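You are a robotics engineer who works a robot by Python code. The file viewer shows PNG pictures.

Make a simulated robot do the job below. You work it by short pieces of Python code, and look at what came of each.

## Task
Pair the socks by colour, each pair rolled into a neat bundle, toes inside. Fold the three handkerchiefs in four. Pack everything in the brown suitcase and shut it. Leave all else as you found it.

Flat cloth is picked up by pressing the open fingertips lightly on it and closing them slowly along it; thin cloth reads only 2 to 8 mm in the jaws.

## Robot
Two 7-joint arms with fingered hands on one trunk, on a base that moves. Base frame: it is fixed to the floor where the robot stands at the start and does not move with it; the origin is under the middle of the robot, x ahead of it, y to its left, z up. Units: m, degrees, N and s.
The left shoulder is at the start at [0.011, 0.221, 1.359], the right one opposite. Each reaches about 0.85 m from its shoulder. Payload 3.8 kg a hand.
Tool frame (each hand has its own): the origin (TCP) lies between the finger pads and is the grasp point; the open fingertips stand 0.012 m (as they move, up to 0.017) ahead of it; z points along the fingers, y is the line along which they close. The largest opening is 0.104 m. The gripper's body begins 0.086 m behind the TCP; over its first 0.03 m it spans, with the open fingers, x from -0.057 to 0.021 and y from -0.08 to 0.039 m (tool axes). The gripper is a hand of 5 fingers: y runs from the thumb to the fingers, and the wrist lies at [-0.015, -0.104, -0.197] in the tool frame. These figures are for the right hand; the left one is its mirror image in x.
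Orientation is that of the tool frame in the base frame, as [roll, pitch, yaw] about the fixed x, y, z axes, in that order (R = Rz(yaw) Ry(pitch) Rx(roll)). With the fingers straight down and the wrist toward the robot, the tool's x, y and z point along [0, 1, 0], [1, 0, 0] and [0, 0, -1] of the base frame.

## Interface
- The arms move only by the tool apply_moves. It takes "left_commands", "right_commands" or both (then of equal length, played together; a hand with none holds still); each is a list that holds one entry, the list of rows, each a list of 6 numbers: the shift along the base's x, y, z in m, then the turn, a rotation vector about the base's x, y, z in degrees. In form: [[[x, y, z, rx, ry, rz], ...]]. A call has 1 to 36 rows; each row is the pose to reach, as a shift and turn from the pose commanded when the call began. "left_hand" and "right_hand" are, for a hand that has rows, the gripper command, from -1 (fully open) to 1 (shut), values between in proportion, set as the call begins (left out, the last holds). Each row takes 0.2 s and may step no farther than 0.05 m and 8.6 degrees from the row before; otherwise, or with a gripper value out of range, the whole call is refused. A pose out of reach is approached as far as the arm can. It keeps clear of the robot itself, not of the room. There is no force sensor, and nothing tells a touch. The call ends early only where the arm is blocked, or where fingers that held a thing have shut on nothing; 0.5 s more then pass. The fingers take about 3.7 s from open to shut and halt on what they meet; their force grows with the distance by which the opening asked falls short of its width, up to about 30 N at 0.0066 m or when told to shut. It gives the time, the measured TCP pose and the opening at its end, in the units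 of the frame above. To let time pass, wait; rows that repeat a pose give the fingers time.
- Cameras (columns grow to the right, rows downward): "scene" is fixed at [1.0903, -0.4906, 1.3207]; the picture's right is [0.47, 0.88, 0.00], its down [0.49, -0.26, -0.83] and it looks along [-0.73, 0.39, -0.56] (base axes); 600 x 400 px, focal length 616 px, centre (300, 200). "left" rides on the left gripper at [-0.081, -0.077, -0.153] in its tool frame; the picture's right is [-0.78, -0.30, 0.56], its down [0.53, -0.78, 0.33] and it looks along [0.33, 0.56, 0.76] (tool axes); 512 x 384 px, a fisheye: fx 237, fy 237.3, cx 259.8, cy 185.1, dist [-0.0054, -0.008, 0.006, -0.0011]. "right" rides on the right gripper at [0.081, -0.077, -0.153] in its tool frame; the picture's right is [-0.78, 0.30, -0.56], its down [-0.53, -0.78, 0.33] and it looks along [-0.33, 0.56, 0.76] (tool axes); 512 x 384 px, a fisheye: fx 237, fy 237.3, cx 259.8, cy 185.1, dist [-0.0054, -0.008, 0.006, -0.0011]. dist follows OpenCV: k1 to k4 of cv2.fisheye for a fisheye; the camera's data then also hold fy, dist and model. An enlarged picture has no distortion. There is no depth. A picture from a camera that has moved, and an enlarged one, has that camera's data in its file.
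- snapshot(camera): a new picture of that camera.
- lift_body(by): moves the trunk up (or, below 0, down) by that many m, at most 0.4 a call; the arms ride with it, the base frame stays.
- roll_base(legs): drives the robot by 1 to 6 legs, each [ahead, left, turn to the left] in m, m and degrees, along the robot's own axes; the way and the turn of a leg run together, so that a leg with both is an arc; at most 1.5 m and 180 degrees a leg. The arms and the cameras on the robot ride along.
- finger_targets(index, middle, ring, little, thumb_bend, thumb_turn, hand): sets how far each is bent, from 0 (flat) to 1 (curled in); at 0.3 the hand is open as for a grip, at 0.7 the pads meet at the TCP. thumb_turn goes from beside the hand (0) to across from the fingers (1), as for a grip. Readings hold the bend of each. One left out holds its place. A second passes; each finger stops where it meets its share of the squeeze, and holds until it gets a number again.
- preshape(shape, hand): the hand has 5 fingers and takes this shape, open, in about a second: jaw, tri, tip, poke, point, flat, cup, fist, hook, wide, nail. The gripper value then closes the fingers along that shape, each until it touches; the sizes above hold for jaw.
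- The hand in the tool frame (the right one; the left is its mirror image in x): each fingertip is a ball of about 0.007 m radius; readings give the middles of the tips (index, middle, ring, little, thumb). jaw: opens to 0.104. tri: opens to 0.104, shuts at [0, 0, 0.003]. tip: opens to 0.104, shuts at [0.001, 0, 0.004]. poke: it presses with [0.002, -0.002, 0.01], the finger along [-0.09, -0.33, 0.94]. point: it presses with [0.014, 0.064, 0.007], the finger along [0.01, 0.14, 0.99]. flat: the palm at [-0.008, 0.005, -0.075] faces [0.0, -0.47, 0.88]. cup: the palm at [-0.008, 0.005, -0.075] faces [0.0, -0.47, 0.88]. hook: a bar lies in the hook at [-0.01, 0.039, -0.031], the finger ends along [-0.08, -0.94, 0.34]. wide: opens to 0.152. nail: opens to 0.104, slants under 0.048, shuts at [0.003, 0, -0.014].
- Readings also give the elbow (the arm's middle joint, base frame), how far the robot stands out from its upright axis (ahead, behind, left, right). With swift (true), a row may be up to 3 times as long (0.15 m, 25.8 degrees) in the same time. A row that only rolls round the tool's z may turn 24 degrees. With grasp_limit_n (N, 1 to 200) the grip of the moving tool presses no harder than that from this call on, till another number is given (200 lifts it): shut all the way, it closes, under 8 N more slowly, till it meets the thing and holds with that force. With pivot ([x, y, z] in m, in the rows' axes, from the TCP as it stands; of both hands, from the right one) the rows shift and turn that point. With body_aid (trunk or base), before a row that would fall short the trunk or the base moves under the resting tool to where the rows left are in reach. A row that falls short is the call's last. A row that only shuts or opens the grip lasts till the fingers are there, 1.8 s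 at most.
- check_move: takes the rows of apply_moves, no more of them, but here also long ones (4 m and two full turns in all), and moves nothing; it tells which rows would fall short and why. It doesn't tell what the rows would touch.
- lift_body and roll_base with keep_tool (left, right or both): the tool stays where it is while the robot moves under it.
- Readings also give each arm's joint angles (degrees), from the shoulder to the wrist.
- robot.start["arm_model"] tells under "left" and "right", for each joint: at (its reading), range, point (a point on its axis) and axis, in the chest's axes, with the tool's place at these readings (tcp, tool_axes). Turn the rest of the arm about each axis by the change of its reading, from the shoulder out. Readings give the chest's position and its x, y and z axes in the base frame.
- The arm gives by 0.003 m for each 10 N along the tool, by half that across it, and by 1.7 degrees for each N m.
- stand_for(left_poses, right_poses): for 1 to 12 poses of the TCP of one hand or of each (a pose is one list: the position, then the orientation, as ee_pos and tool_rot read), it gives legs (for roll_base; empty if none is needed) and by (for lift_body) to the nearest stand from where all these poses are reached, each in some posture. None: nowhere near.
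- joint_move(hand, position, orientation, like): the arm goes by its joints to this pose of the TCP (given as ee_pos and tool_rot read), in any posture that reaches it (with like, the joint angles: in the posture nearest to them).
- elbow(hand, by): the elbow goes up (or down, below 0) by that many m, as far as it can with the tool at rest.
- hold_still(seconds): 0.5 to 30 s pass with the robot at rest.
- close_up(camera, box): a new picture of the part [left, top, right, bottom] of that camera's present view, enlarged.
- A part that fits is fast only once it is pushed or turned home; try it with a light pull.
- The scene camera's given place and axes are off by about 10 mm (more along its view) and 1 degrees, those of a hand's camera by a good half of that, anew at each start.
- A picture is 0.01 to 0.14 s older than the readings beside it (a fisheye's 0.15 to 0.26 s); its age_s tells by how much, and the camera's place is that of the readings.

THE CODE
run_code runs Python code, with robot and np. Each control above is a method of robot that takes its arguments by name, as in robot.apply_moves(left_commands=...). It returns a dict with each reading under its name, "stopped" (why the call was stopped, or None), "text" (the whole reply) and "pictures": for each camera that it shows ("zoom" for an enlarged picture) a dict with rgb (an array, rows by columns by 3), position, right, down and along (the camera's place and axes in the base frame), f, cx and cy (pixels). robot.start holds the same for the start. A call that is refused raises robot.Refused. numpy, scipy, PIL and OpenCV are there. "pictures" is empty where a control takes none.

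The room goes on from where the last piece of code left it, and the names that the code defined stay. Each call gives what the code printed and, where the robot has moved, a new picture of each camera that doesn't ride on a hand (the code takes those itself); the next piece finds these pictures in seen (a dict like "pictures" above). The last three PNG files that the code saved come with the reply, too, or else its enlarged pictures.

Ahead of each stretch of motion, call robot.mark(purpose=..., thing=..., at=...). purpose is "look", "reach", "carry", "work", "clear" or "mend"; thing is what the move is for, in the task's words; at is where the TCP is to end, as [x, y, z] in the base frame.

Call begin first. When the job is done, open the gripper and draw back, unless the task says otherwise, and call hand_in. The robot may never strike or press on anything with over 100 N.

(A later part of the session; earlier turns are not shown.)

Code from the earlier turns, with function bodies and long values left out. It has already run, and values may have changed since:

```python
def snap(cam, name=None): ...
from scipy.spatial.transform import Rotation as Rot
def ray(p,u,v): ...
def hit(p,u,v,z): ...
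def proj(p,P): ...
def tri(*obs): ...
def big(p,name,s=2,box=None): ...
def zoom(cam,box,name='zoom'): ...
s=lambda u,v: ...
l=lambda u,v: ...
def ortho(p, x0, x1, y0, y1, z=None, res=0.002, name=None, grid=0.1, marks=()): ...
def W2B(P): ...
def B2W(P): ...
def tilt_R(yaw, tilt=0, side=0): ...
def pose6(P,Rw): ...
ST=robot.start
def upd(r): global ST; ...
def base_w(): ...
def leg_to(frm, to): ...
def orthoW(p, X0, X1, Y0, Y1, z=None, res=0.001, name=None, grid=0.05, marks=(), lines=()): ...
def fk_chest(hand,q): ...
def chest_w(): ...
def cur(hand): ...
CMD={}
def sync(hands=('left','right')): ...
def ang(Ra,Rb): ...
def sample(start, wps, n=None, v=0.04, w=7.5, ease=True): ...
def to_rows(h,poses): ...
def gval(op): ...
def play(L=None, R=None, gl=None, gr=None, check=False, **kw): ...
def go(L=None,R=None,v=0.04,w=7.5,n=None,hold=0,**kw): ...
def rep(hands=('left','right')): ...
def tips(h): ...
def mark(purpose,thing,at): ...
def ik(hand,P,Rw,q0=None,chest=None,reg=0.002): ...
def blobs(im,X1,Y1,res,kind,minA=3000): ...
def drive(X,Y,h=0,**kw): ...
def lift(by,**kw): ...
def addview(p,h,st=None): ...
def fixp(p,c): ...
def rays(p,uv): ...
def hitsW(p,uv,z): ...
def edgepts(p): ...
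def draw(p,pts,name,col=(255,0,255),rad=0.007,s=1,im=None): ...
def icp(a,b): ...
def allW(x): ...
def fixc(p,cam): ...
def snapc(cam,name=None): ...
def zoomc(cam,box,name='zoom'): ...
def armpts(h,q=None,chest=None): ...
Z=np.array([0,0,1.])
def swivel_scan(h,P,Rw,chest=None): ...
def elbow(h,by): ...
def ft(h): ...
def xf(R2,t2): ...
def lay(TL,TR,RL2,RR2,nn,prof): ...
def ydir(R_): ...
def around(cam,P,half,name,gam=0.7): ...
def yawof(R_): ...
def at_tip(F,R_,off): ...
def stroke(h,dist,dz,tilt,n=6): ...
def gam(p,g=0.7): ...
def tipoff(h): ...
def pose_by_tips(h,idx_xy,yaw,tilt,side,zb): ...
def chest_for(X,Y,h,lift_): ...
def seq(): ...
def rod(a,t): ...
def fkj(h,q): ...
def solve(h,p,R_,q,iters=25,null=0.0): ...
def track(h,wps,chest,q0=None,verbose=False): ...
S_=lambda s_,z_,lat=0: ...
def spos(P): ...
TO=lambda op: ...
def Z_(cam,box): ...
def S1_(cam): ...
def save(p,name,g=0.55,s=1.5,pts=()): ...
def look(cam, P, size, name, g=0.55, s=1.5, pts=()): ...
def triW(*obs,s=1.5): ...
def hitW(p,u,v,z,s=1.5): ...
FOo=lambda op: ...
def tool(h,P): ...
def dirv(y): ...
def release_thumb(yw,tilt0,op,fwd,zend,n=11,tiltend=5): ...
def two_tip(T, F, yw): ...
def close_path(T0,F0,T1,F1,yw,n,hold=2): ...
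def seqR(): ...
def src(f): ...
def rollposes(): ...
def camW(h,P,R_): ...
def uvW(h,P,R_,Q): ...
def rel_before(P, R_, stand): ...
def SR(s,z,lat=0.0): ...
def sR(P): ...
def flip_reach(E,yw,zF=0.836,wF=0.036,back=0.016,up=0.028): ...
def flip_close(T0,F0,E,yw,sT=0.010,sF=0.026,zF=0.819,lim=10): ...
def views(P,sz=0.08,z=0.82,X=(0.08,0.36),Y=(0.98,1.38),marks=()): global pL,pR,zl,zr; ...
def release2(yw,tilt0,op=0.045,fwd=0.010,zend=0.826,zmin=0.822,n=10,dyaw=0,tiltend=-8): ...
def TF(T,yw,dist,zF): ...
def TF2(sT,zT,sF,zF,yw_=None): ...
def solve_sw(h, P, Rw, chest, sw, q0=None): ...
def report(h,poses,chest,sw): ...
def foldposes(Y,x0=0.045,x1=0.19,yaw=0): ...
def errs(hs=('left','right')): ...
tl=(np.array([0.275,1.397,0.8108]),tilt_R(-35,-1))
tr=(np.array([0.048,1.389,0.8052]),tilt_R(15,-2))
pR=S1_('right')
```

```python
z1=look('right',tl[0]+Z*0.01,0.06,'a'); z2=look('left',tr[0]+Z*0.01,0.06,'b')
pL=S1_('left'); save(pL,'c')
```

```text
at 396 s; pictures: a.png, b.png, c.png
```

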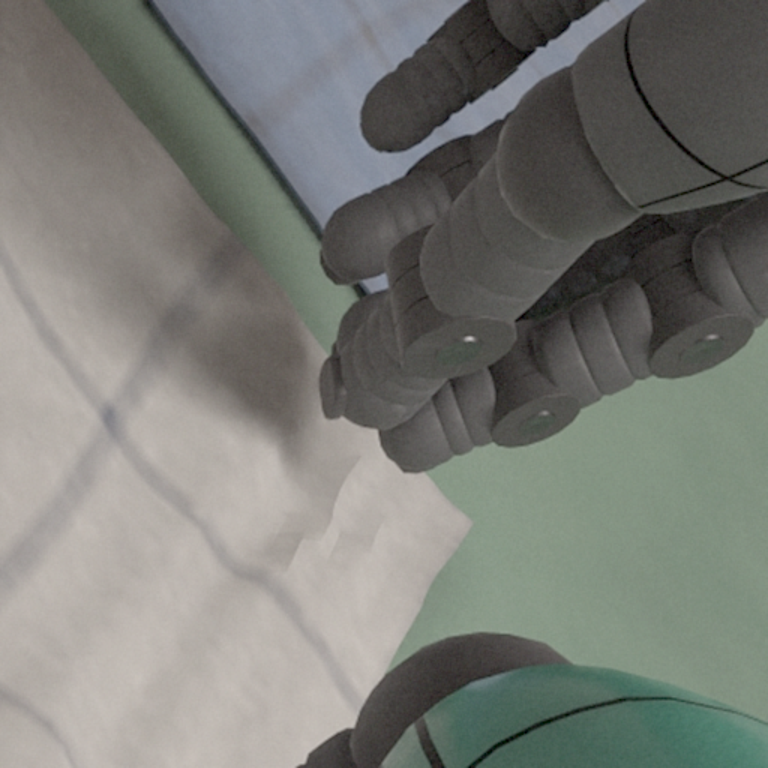

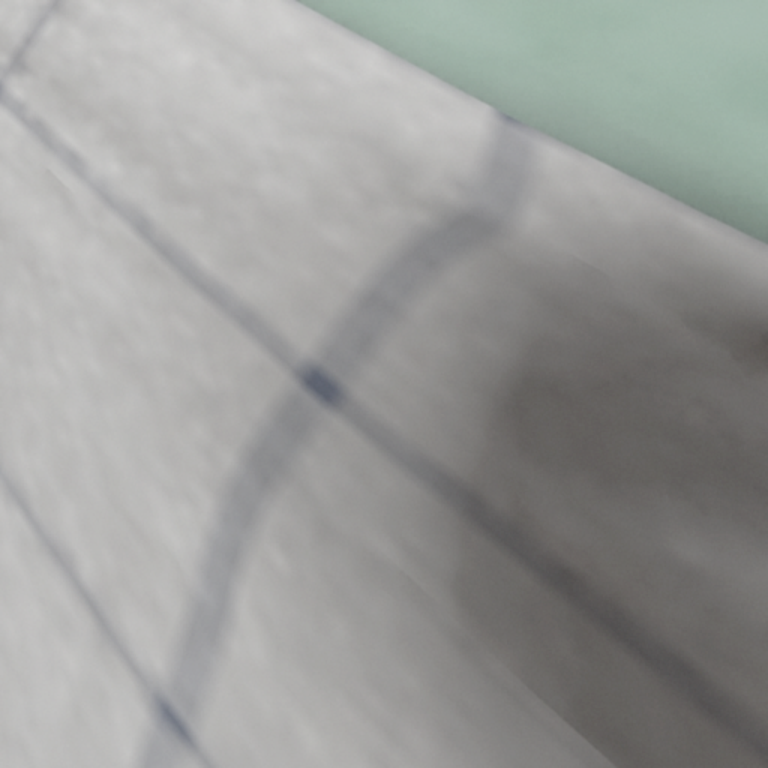

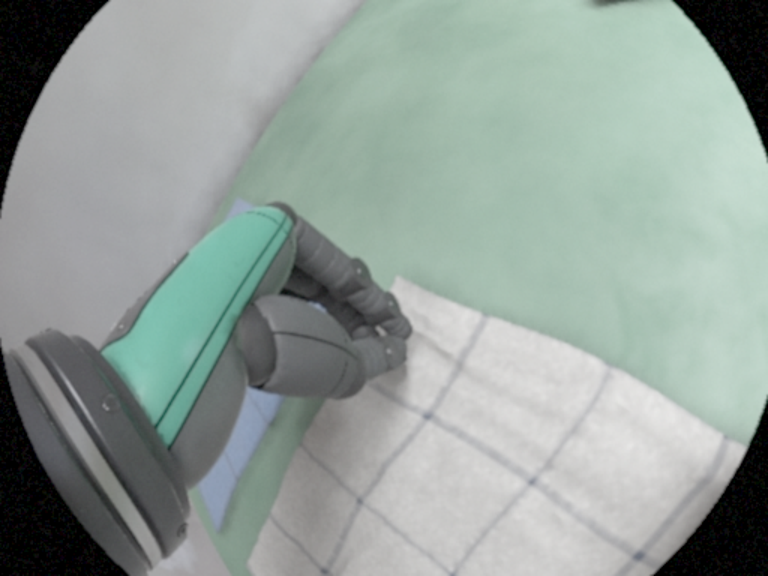

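```python
zl=look('left',tl[0],0.06,'b')
print('corner',triW((zl,337,147),(z1,472,522)))
print('cross',triW((zl,445,648),(z1,108,415)))
print('ridge',triW((zl,553,457),(z1,245,570)))
```

```text
corner (array([0.3129, 1.3636, 0.8035]), array([0.0017, 0.0017]))
cross (array([0.2474, 1.4271, 0.8003]), array([0.0013, 0.0013]))
ridge (array([0.246 , 1.393 , 0.8016]), array([0.001, 0.001]))
at 398 s; pictures: b.png
```

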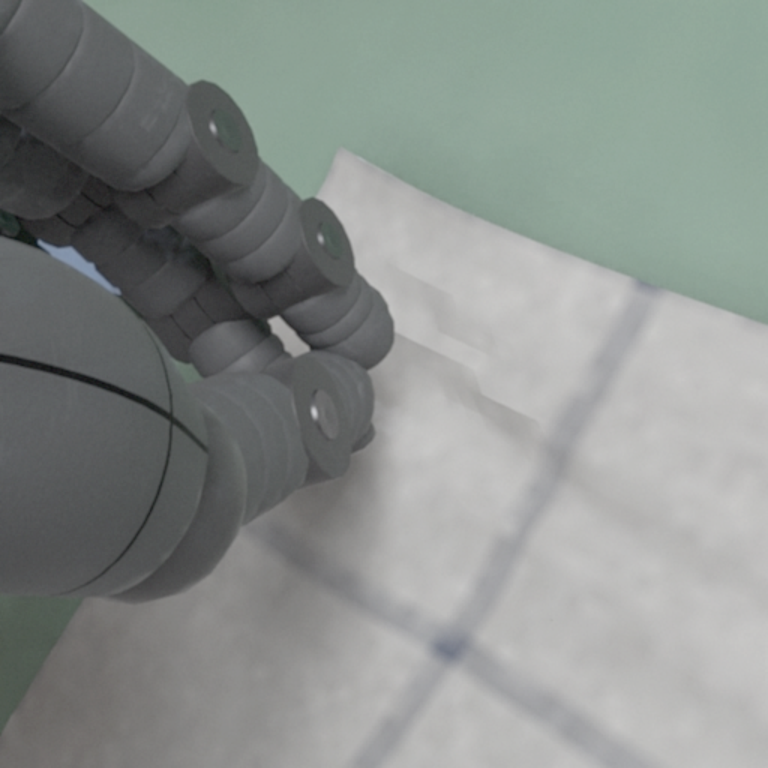

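```python
pR=S1_('right')
zr=look('right',[0.06,1.41,0.805],0.09,'b')
orthoW(gam(zr,0.6),0.0,0.16,1.34,1.52,z=0.8005,res=0.00025,name='a',grid=0.01)
orthoW(gam(pR,0.7),-0.03,0.40,1.28,1.74,z=0.8005,res=0.0006,name='c',grid=0.025)
```

```text
at 400 s; pictures: b.png, a.png, c.png
```

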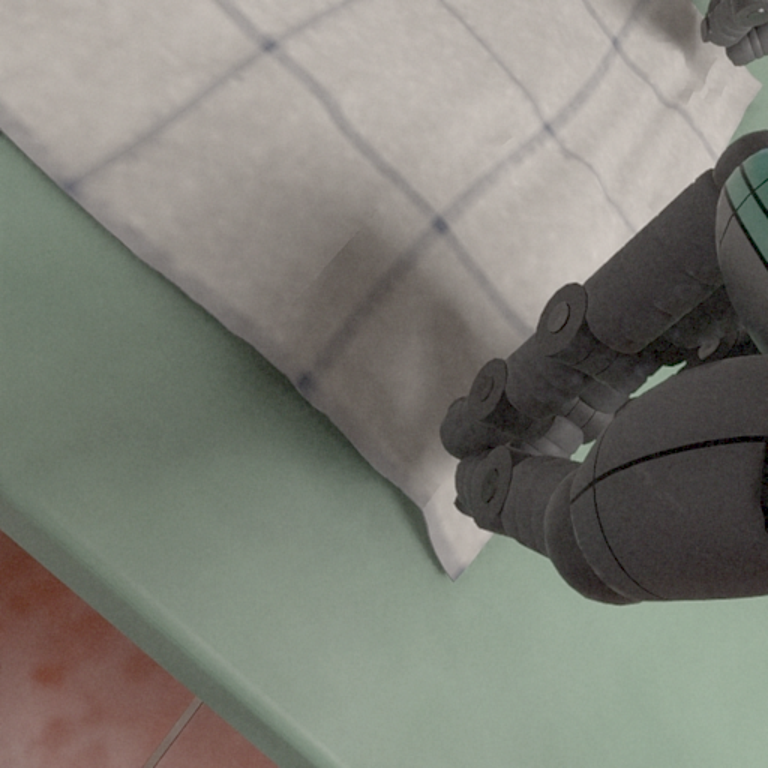

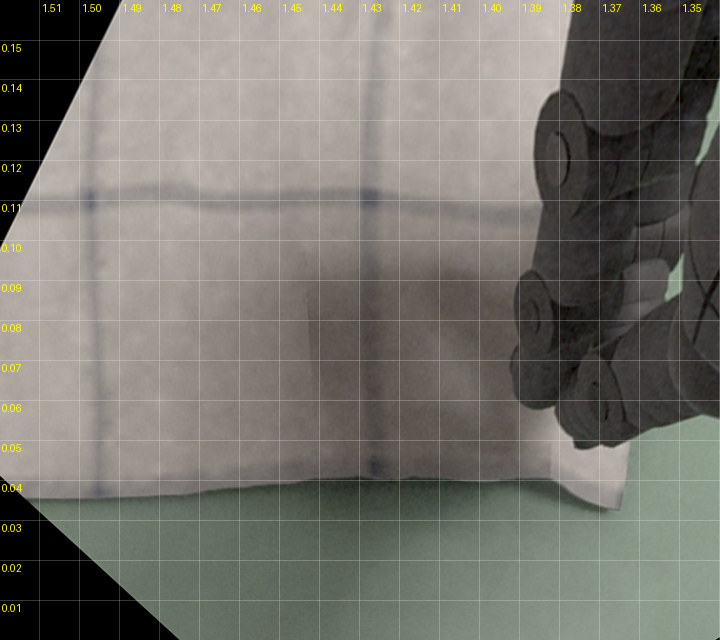

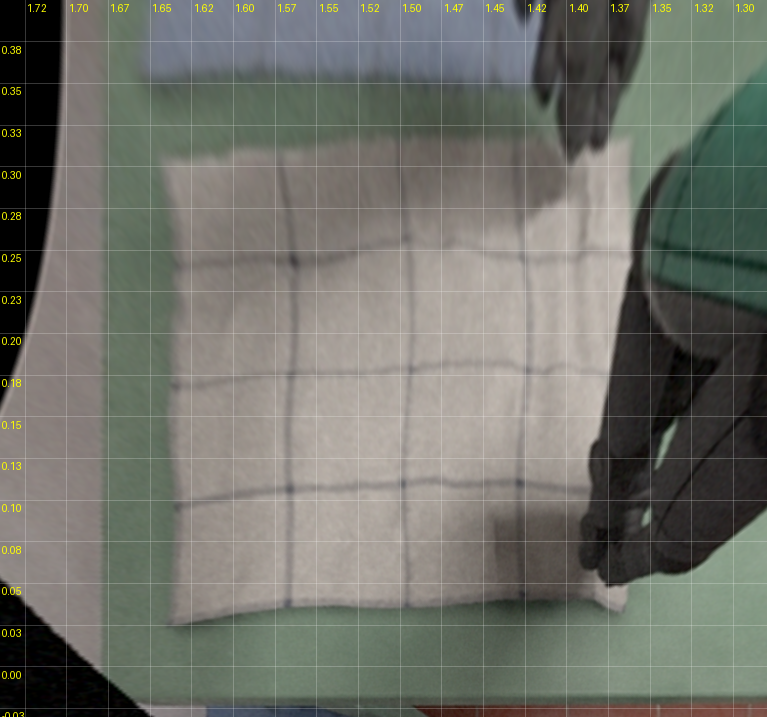

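```python
tl=(np.array([0.268,1.404,0.8108]),tilt_R(-35,0)); tr=(np.array([0.079,1.392,0.8058]),tilt_R(15,0))
mark('mend','white handkerchief',tr[0])
go(L=[(tl[0]+Z*0.018,tl[1])],R=[(tr[0]+Z*0.02,tr[1])],gl=gval(0.055),gr=gval(0.055),n=8,grasp_limit_n=200)
go(L=[tl],R=[tr],v=0.01); errs()
zl=look('left',tl[0],0.06,'a'); zr=look('right',tr[0],0.06,'b')
```

```text
t402.1 left [0.2682 1.404  0.8294] err [0.0002 0.     0.0006] 0.4 deg open 0.0551 q [36.2, 19.8, -22.1, 79.1, 39.9, -67.0, -19.1]
t402.1 right [0.0787 1.3918 0.8274] err [-0.0003 -0.0002  0.0016] 0.3 deg open 0.0557 q [46.9, 4.5, -76.2, 95.1, 9.3, -83.6, 64.2]
t403.0 left [0.2678 1.4038 0.813 ] err [-0.0002 -0.0002  0.0022] 0.5 deg open 0.0548 q [35.5, 19.3, -22.4, 77.1, 39.8, -64.5, -20.3]
t403.0 right [0.078  1.3922 0.8079] err [-0.001   0.0002  0.0021] 0.3 deg open 0.0554 q [46.4, 4.6, -77.9, 92.7, 8.7, -80.8, 65.6]
left z cmd 0.8108 meas 0.8130 tips z [0.8091 0.8094 0.8121 0.8253 0.8097] tool [[-0.0066, 0.0354, 0.0041], [0.0112, 0.0346, 0.0039], [-0.0006, -0.0361, 0.003]]
right z cmd 0.8058 meas 0.8079 tips z [0.803  0.8031 0.8074 0.8199 0.8049] tool [[0.0056, 0.0355, 0.0047], [-0.0111, 0.0345, 0.0046], [-0.0001, -0.0367, 0.0032]]
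at 403 s; pictures: scene, a.png, b.png
```

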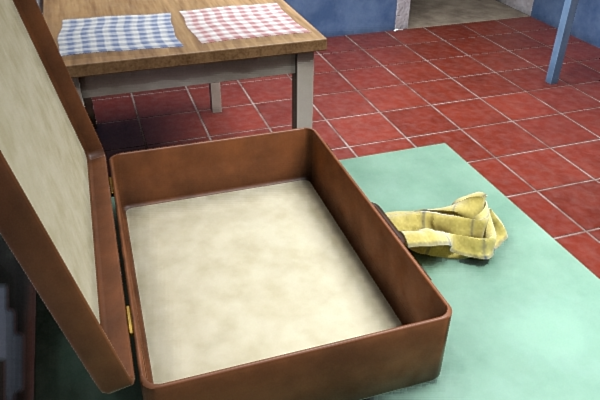

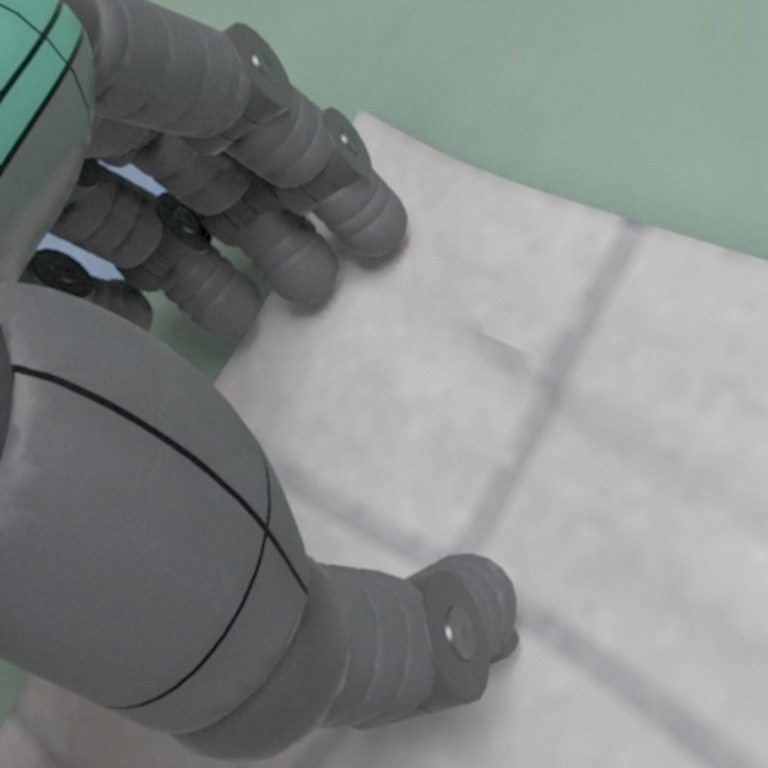

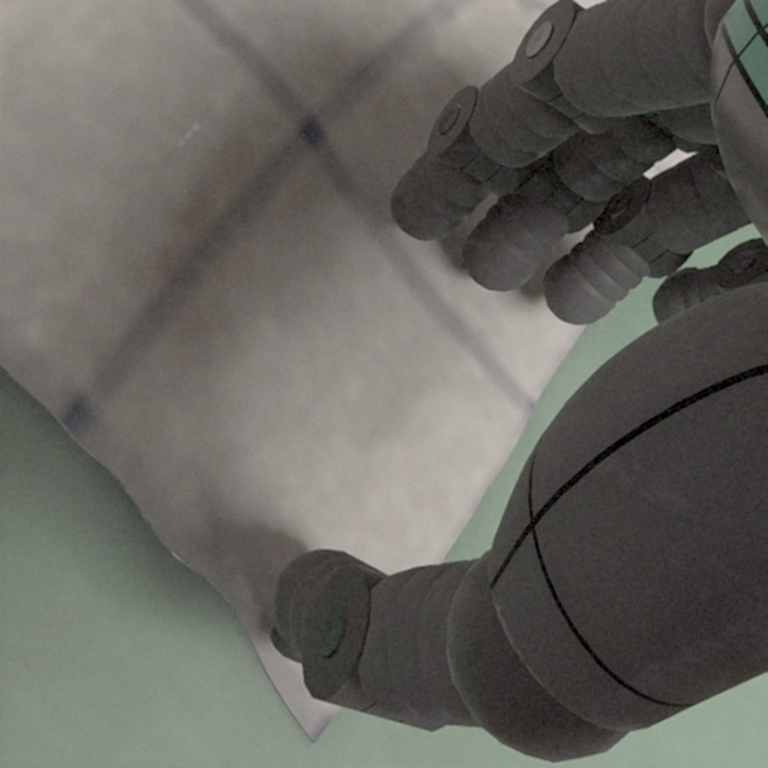

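```python
ZTH={'left':0.8086,'right':0.8033}; ZFI={'left':0.8052,'right':0.8000}
def pinch_rows(h,T,yw,op,fix=0.5,dz=0.0,n=None,hold=2):
    # thumb starts at T (xy); fix = share of the travel made by the thumb
    d=dirv(yw); T=np.array([T[0],T[1],0.]); L=op+0.015; n=n or int(np.ceil(op/0.0056))+1; out=[]
    for i in range(n+1):
        g=op*min(1,i/n); a=T+d*g*fix; b=T+d*(L-g*(1-fix)); zt=ZTH[h]+dz+0.0008*i/n; zf=ZFI[h]+dz+0.0008*i/n
        out.append(two_tip(a+Z*zt,b+Z*zf,yw)[0])
    return out+[out[-1]]*hold
a=pinch_rows('left',tips('left')[4],-35,0.055); b=pinch_rows('right',tips('right')[4],15,0.055)
play(L=a[:1],R=b[:1]); errs()
mark('work','white handkerchief',b[-1][0])
play(L=a[1:],R=b[1:],gl=1,gr=1,grasp_limit_n=12); errs()
zl=look('left',tl[0],0.06,'a'); zr=look('right',tr[0],0.06,'b')
```

```text
t403.7 left [0.2672 1.4037 0.8139] err [ 0.0006 -0.      0.0035] 0.7 deg open 0.0554 q [37.2, 18.9, -23.3, 75.8, 38.9, -66.9, -19.4]
t403.7 right [0.0771 1.3919 0.8088] err [0.0005 0.0001 0.0037] 0.3 deg open 0.0557 q [46.7, 4.0, -76.9, 91.9, 10.9, -81.7, 64.2]
left z cmd 0.8104 meas 0.8139 tips z [0.8084 0.8086 0.8114 0.8245 0.8123] tool [[-0.0066, 0.0354, 0.0041], [0.0111, 0.0353, 0.004], [-0.0006, -0.0361, 0.003]]
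right z cmd 0.8051 meas 0.8088 tips z [0.8026 0.804  0.8071 0.8194 0.8071] tool [[0.0056, 0.0355, 0.0047], [-0.0105, 0.035, 0.0033], [-0.0001, -0.0367, 0.0032]]
t406.9 left [0.2668 1.4035 0.8125] err [-0.0004  0.      0.0014] 0.4 deg open 0.0 q [45.3, 15.6, -27.5, 66.5, 36.0, -75.4, -17.6]
t406.9 right [0.077  1.3925 0.8089] err [-0.0001  0.0006  0.003 ] 0.2 deg open 0.0 q [48.3, 0.2, -72.5, 85.1, 20.9, -85.1, 58.0]
left z cmd 0.8111 meas 0.8125 tips z [0.8085 0.8088 0.8135 0.8237 0.8097] tool [[-0.006, 0.0015, 0.0037], [0.0106, 0.0003, 0.0038], [0.0013, -0.0051, 0.004]]
right z cmd 0.8059 meas 0.8089 tips z [0.8038 0.8048 0.8094 0.8192 0.8062] tool [[0.0051, 0.0031, 0.0046], [-0.0105, 0.0009, 0.004], [-0.0012, -0.0041, 0.0037]]
at 407 s; pictures: scene, a.png, b.png
```

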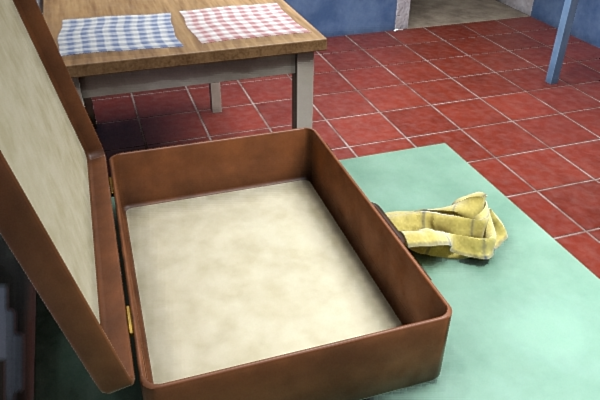

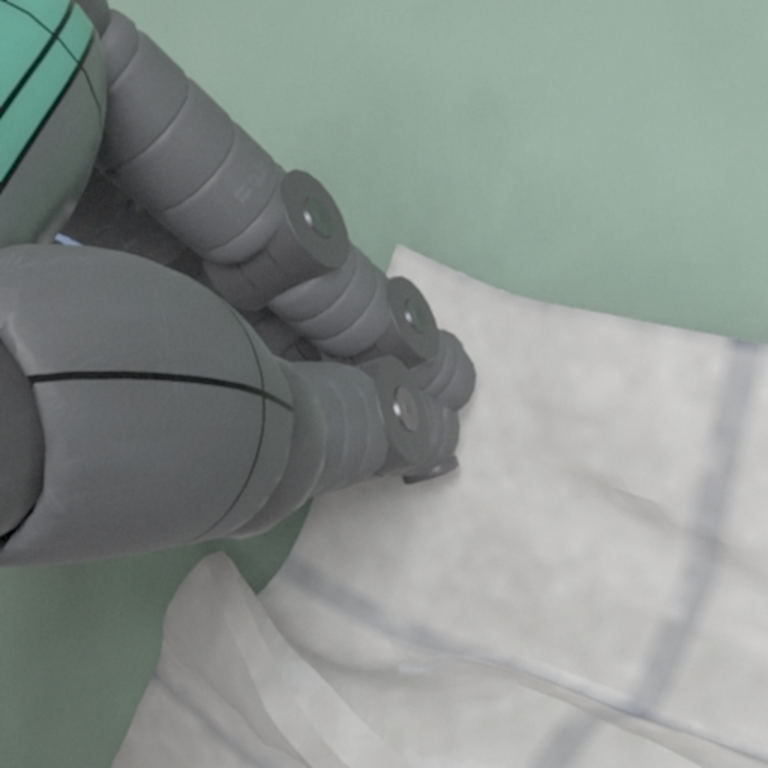

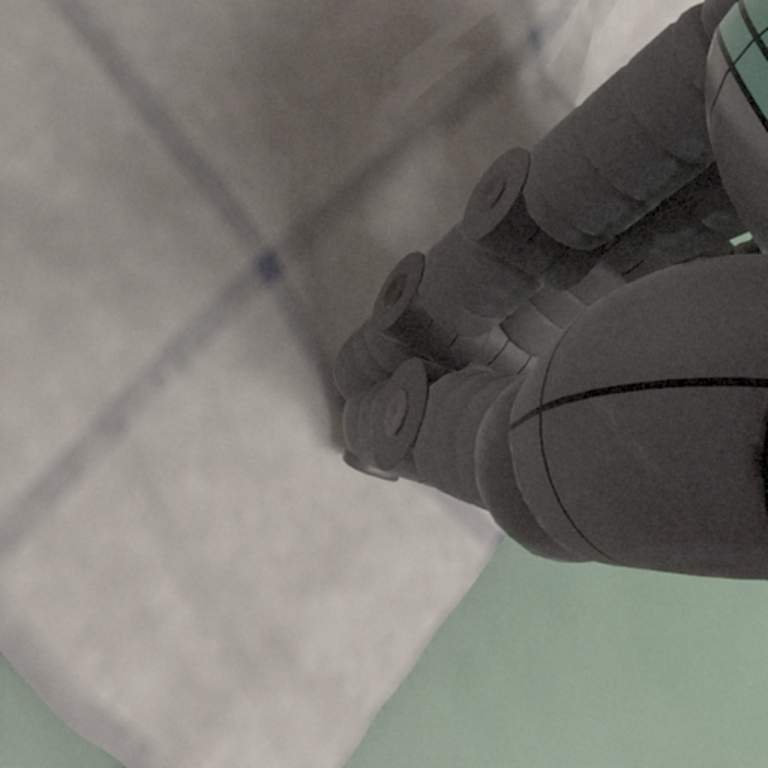

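```python
pR=S1_('right'); pL=S1_('left')
orthoW(gam(pR,0.7),-0.05,0.40,1.28,1.74,z=0.8005,res=0.0006,name='a',grid=0.025)
save(pR,'b'); save(pL,'c')
```

```text
at 409 s; pictures: a.png, b.png, c.png
```

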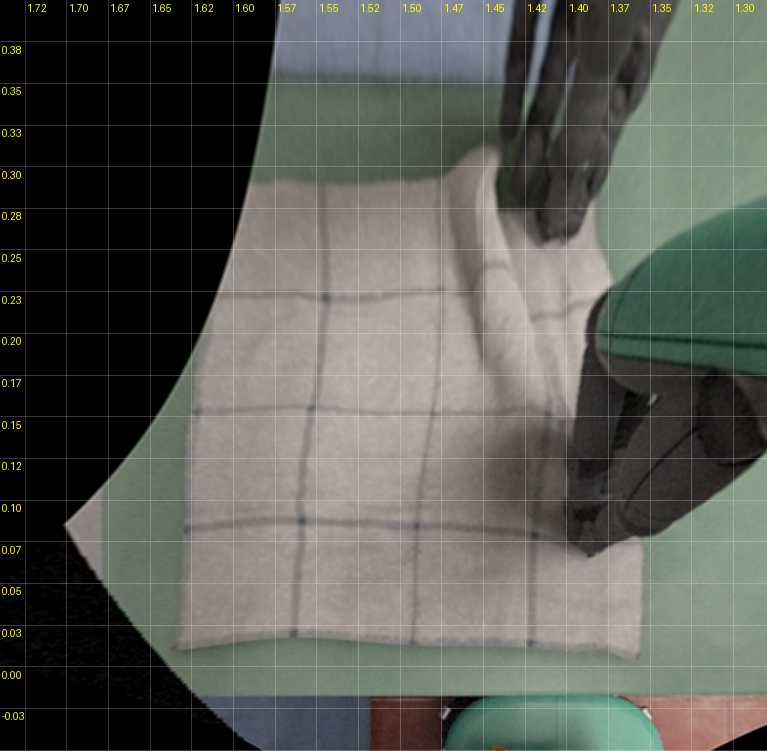

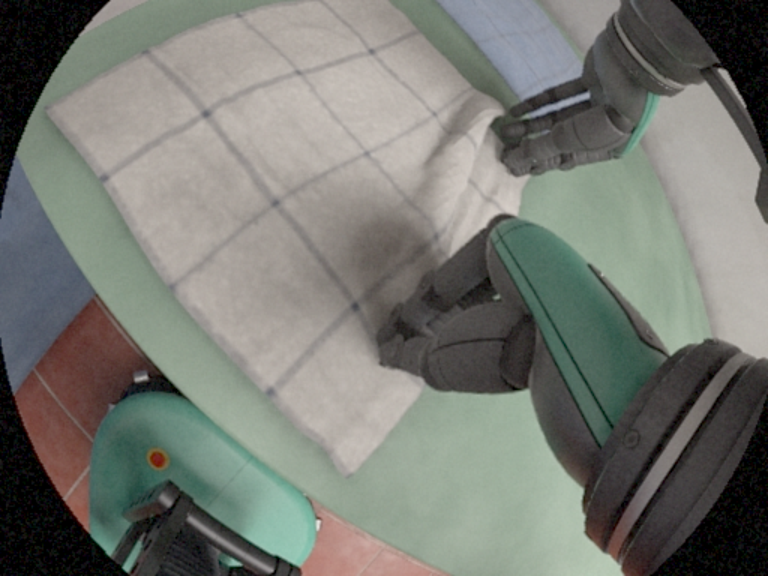

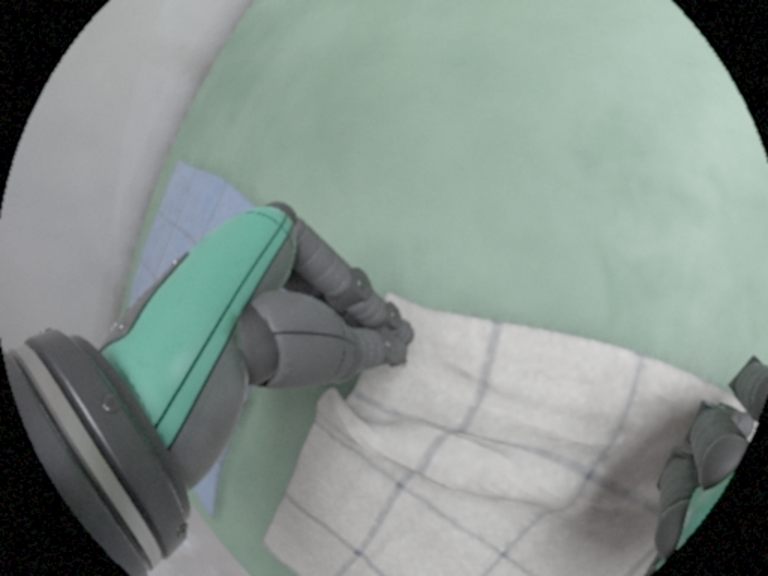

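```python
PL,RL=CMD['left']; PR,RR=CMD['right']
mark('carry','white handkerchief',PR+np.array([0.02,-0.245,0]))
go(L=[(PL+np.array([0.008,-0.025,-0.001]),RL),(PL+np.array([0.018,-0.145,-0.001]),RL)],R=[(PR+np.array([0.001,-0.002,-0.0005]),RR),(PR+np.array([0.010,-0.12,-0.0005]),RR)],v=0.02); errs()
pR=S1_('right'); pL=S1_('left')
orthoW(gam(pR,0.7),-0.05,0.40,1.16,1.62,z=0.8005,res=0.0006,name='a',grid=0.025)
save(pL,'c')
```

```text
t411.5 left [0.2846 1.259  0.8131] err [-0.0005  0.0006  0.003 ] 0.6 deg open 0.0 q [56.0, -1.9, -36.5, 47.2, 29.4, -68.6, -8.2]
t411.5 right [0.0872 1.2726 0.8089] err [0.     0.0007 0.0035] 0.3 deg open 0.0 q [44.9, 21.6, -67.8, 103.1, 25.7, -83.4, 53.4]
left z cmd 0.8101 meas 0.8131 tips z [0.8091 0.8094 0.8142 0.8245 0.8104] tool [[-0.006, 0.0015, 0.0037], [0.0106, 0.0003, 0.0038], [0.0013, -0.0051, 0.004]]
right z cmd 0.8054 meas 0.8089 tips z [0.8043 0.8048 0.8094 0.8192 0.8062] tool [[0.005, 0.0047, 0.0037], [-0.0105, 0.0009, 0.004], [-0.0012, -0.0041, 0.0037]]
at 411 s; pictures: scene, a.png, c.png
```

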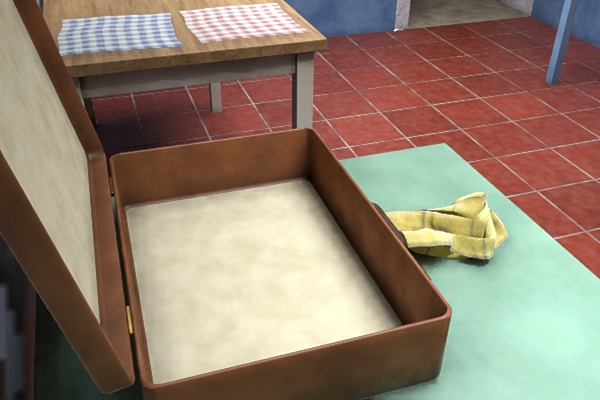

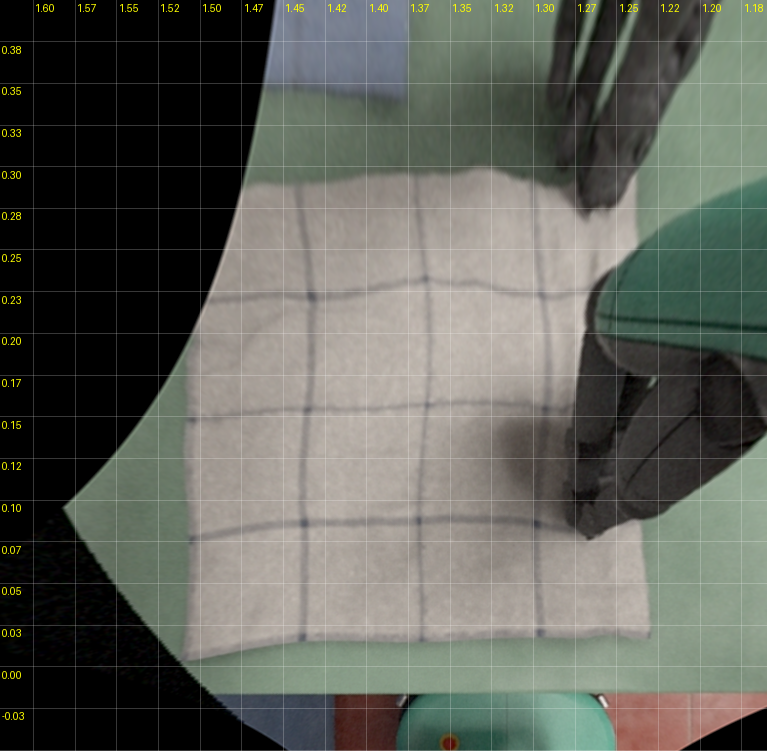

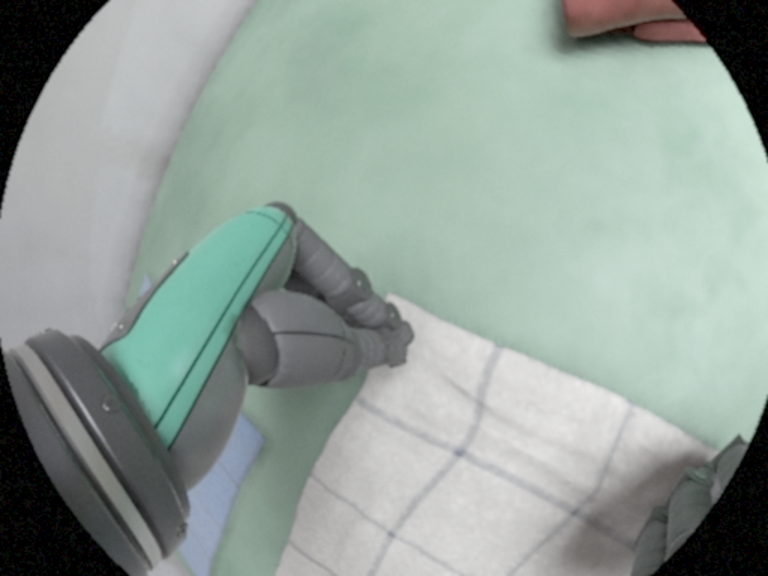

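```python
PL,RL=CMD['left']; PR,RR=CMD['right']
tl=(PL+np.array([0.012,-0.117,0.0]),tilt_R(-35,6)); tr=(PR+np.array([0.012,-0.11,0.0]),tilt_R(15,8))
mark('carry','white handkerchief',tr[0])
go(L=[tl],R=[tr],v=0.02); errs()
PL,RL=CMD['left']; PR,RR=CMD['right']
mark('reach','white handkerchief',[0.065,1.14,0.84])
go(L=[(PL+Z*0.03,RL),(np.array([0.22,1.30,0.88]),tilt_R(-22,0)),(np.array([0.085,1.375,0.86]),tilt_R(-10,0))],R=[(PR+Z*0.025,RR),(np.array([0.085,1.15,0.86]),tilt_R(12,0)),(np.array([0.075,1.145,0.86]),tilt_R(10,0))],gl=gval(0.055),gr=gval(0.055),v=0.035,grasp_limit_n=200)
print(B2W(ST['left_elbow']),B2W(ST['right_elbow']),ST['stands out'])
pR=S1_('right'); pL=S1_('left')
orthoW(gam(pR,0.7),-0.05,0.40,1.04,1.50,z=0.8005,res=0.0006,name='a',grid=0.025)
orthoW(gam(pL,0.7),-0.05,0.40,1.04,1.50,z=0.8005,res=0.0006,name='b',grid=0.025)
```

```text
t413.4 left [0.2963 1.1418 0.8132] err [-0.0009  0.0004  0.0031] 0.5 deg open 0.0 q [71.8, -19.2, -61.6, 13.4, 52.1, -45.6, -4.1]
t413.4 right [0.0982 1.1631 0.8087] err [-0.0009  0.0012  0.0033] 0.2 deg open 0.0 q [40.2, 41.9, -62.8, 114.2, 28.4, -73.0, 49.4]
left z cmd 0.8101 meas 0.8132 tips z [0.8093 0.809  0.8141 0.825  0.8101] tool [[-0.006, 0.0015, 0.0037], [0.0109, -0.0015, 0.0045], [0.0012, -0.0038, 0.0035]]
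right z cmd 0.8054 meas 0.8087 tips z [0.8044 0.8046 0.8092 0.8193 0.8056] tool [[0.005, 0.0047, 0.0037], [-0.0105, 0.0009, 0.004], [-0.0012, -0.0041, 0.0037]]
t416.2 left [0.0847 1.3754 0.8614] err [-0.0003  0.0004  0.0014] 0.2 deg open 0.0536 q [44.3, 57.2, -66.1, 129.4, 25.4, -70.8, 61.9]
t416.2 right [0.0748 1.1445 0.8617] err [-0.0002 -0.0005  0.0017] 0.2 deg open 0.0542 q [37.7, 50.6, -60.5, 130.0, 21.4, -76.8, 59.7]
[-0.1711  1.6991  1.0721] [-0.1704  0.8165  1.0401] [0.48, 0.35, 0.52, 0.5]
at 416 s; pictures: scene, a.png, b.png
```

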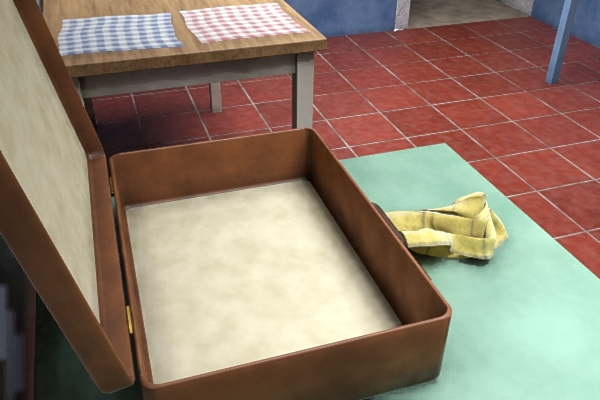

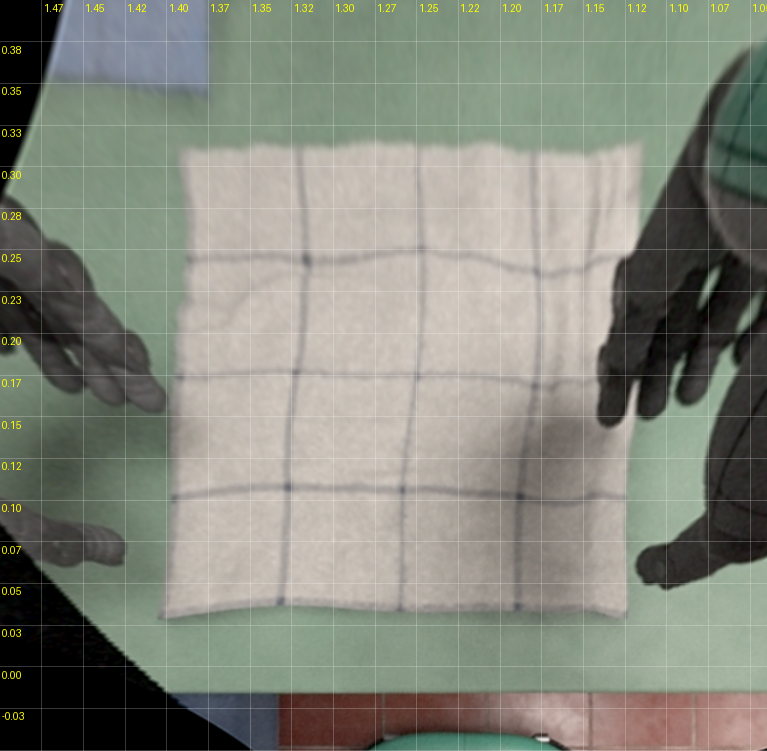

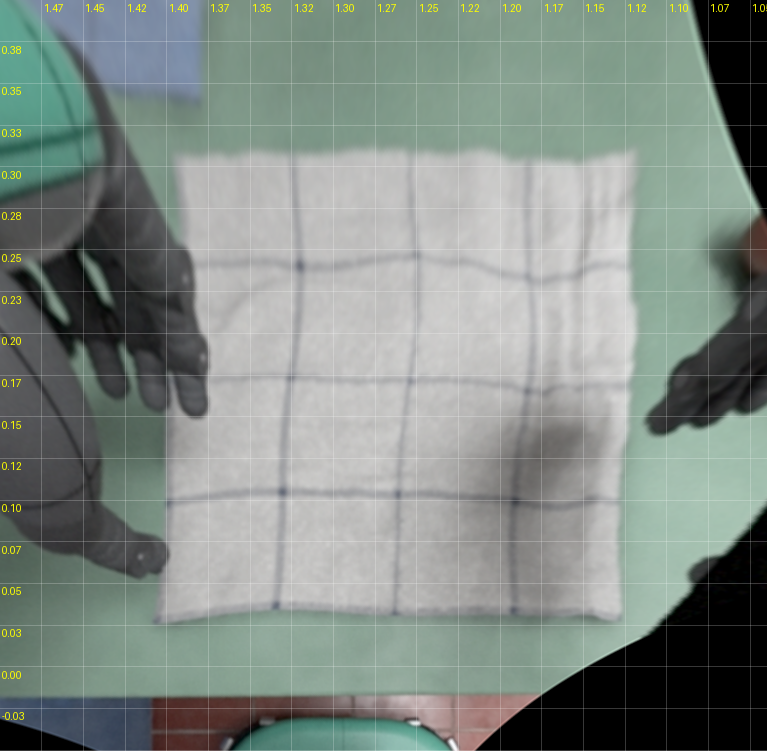

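```python
elbow('left',-0.09); print(ST['stands out'])
tl=(np.array([0.0745,1.379,0.8098]),tilt_R(-10,0.5)); tr=(np.array([0.0745,1.152,0.8045]),tilt_R(10,0.5))
mark('reach','white handkerchief',tr[0])
go(L=[(tl[0]+Z*0.012,tl[1]),tl],R=[(tr[0]+Z*0.014,tr[1]),tr],v=0.014); errs()
def rerr(h):
    p,r=cur(h); v=Rot.from_matrix(CMD[h][1].T@r).as_rotvec(degrees=True); return v.round(2)
print(rerr('left'),rerr('right'),B2W(ST['left_elbow']))
zl=look('left',tl[0],0.06,'a'); zr=look('right',tr[0],0.06,'b')
```

```text
left elbow [-0.2241  1.6511  0.987 ] [16.8, 42.3, -36.6, 129.2, 17.9, -78.9, 41.9]
[0.48, 0.35, 0.48, 0.5]
t419.2 left [0.0741 1.3795 0.8122] err [-0.0004  0.0005  0.0024] 0.5 deg open 0.0536 q [11.6, 43.0, -38.6, 125.5, 13.0, -71.4, 43.1]
t419.2 right [0.0746 1.1521 0.808 ] err [0.0001 0.0001 0.0035] 0.3 deg open 0.0542 q [33.8, 47.3, -63.9, 123.0, 14.8, -71.4, 60.4]
left z cmd 0.8098 meas 0.8122 tips z [0.808  0.8077 0.8109 0.8242 0.8089] tool [[-0.0065, 0.0347, 0.004], [0.011, 0.0347, 0.0044], [0.0, -0.0349, 0.0035]]
right z cmd 0.8045 meas 0.8080 tips z [0.8034 0.8043 0.8075 0.8205 0.805 ] tool [[0.0065, 0.0342, 0.0042], [-0.0111, 0.0345, 0.0034], [0.0001, -0.0354, 0.0034]]
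[-0.2  0.4 -0.1] [ 0.1 -0.2 -0.2] [-0.2448  1.6538  0.983 ]
at 419 s; pictures: scene, a.png, b.png
```

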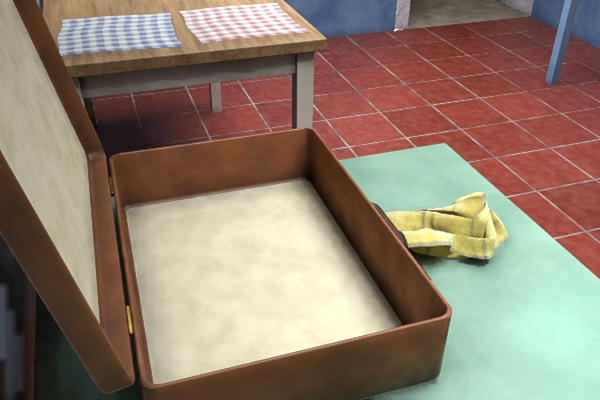

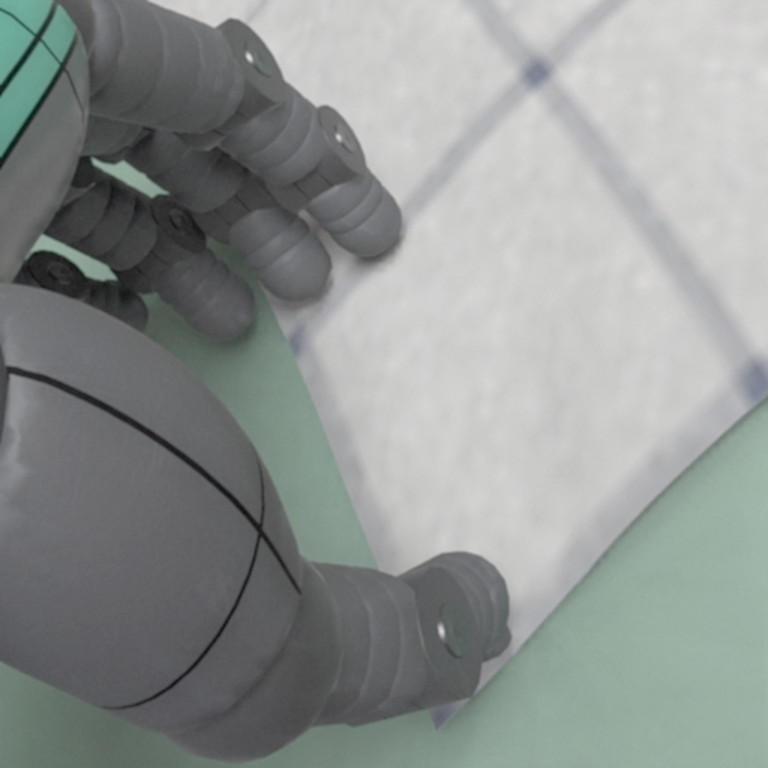

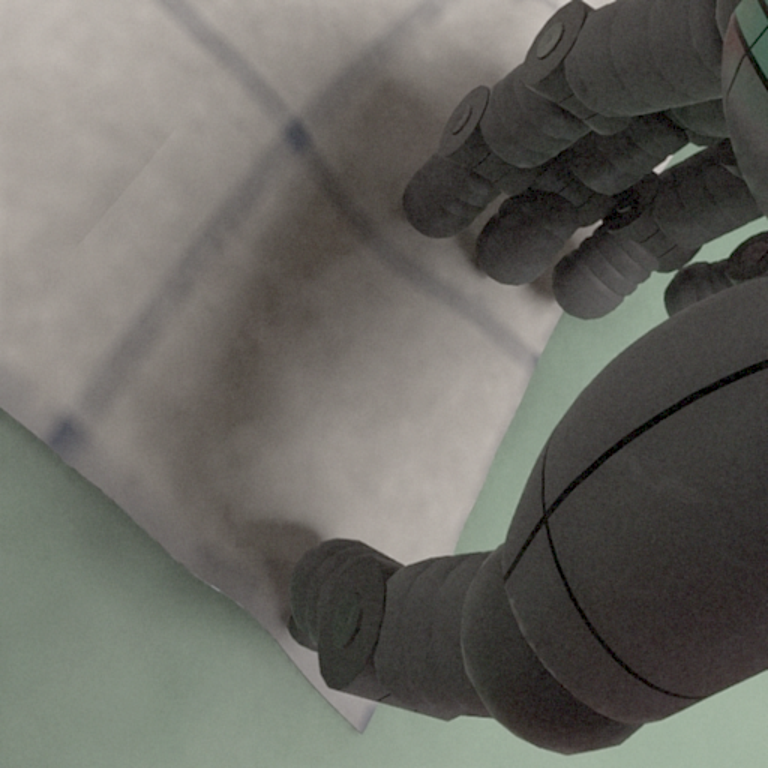

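```python
tl=(tl[0]-Z*0.002,tl[1]); tr=(tr[0]-Z*0.001,tr[1])
mark('work','white handkerchief',tr[0])
play(L=[tl],R=[tr]); errs()
play(L=[tl]*3,R=[tr]*3,gl=gval(0.040),gr=gval(0.040),grasp_limit_n=20); errs()
print(rerr('left'),rerr('right'))
zl=look('left',tl[0],0.06,'a'); zr=look('right',tr[0],0.06,'b')
```

```text
t419.9 left [0.075  1.3793 0.8123] err [0.0005 0.0003 0.0045] 0.6 deg open 0.0545 q [11.6, 43.0, -38.6, 125.5, 12.7, -71.2, 43.2]
t419.9 right [0.0746 1.1521 0.8076] err [0.0001 0.0001 0.0041] 0.2 deg open 0.0545 q [33.7, 47.3, -63.9, 123.0, 14.7, -71.4, 60.4]
left z cmd 0.8078 meas 0.8123 tips z [0.808  0.8084 0.8111 0.8244 0.8089] tool [[-0.0057, 0.034, 0.0042], [0.0108, 0.0346, 0.0039], [0.0, -0.0349, 0.0035]]
right z cmd 0.8035 meas 0.8076 tips z [0.8031 0.805  0.8071 0.8201 0.8045] tool [[0.0065, 0.0342, 0.0042], [-0.0108, 0.0335, 0.0023], [0.0001, -0.0354, 0.0034]]
STOPPED: stopped in row 3 (left hand): the held thing left the tool; the commanded pose is now the measured one
time_s: 421.7
left_ee_pos: [1.6935, -0.0844, 0.8129]
left_tool_rot: [179.9, -0.3, -18.9]
left_opening: 0.0438
left_shape: jaw
left_bend: [0.5, 0.52, 0.54, 0.55, 0.53, 1.0]
left_fingertips: [[-0.0062, 0.0318, 0.0044], [0.0108, 0.0302, 0.0035], [0.0276, 0.0282, 0.0019], [0.0423, 0.0309, -0.0126], [0.0003, -0.0275, 0.0027]]
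left_joint angles: [11.4, 43.1, -38.6, 125.7, 12.6, -71.1, 43.3]
left_elbow: [2.0149, 0.19, 0.9831]
right_ee_pos: [1.4697, -0.0498, 0.8071]
right_tool_rot: [-179.6, 0.1, 0.9]
right_opening: 0.0246
right_shape: jaw
right_bend: [0.65, 0.63, 0.65, 0.66, 0.6, 1.0]
right_fingertips: [[0.0062, 0.0149, 0.0029], [-0.0107, 0.0184, 0.002], [-0.0268, 0.0138, 0.0003], [-0.0431, 0.0144, -0.0125], [0.0002, -0.0159, 0.0018]]
right_joint angles: [33.6, 47.2, -63.8, 123.0, 14.2, -71.4, 60.8]
right_elbow: [1.1901, 0.2509, 1.0201]
left joints allow a turn about the tool's z of: [230.0, -90.0]
right joints allow a turn about the tool's z of: [60.0, -230.0]
trunk travel left (down, up): [-0.28, 0.177]
robot x, y, heading: [1.6257, 0.3372, -98.8]
stands out: [0.47, 0.35, 0.48, 0.49]
chest position: [1.6267, 0.3408, 1.2078]
chest axes: [[-0.1535, -0.9846, -0.0834], [0.9881, -0.154, -0.0001], [-0.0128, -0.0825, 0.9965]]
stopped in row 3 (left hand): the held thing left the tool; the commanded pose is now the measured one
t421.7 left [0.075  1.3787 0.8129] err [0. 0. 0.] 0.0 deg open 0.0438 q [11.4, 43.1, -38.6, 125.7, 12.6, -71.1, 43.3]
t421.7 right [0.0754 1.1522 0.8071] err [0. 0. 0.] 0.0 deg open 0.0246 q [33.6, 47.2, -63.8, 123.0, 14.2, -71.4, 60.8]
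left z cmd 0.8129 meas 0.8129 tips z [0.8085 0.8095 0.8112 0.8258 0.8102] tool [[-0.0062, 0.0318, 0.0044], [0.0108, 0.0302, 0.0035], [0.0003, -0.0275, 0.0027]]
right z cmd 0.8071 meas 0.8071 tips z [0.8041 0.805  0.8068 0.8196 0.8054] tool [[0.0062, 0.0149, 0.0029], [-0.0107, 0.0184, 0.002], [0.0002, -0.0159, 0.0018]]
[0. 0. 0.] [0. 0. 0.]
at 422 s; pictures: scene, a.png, b.png
```

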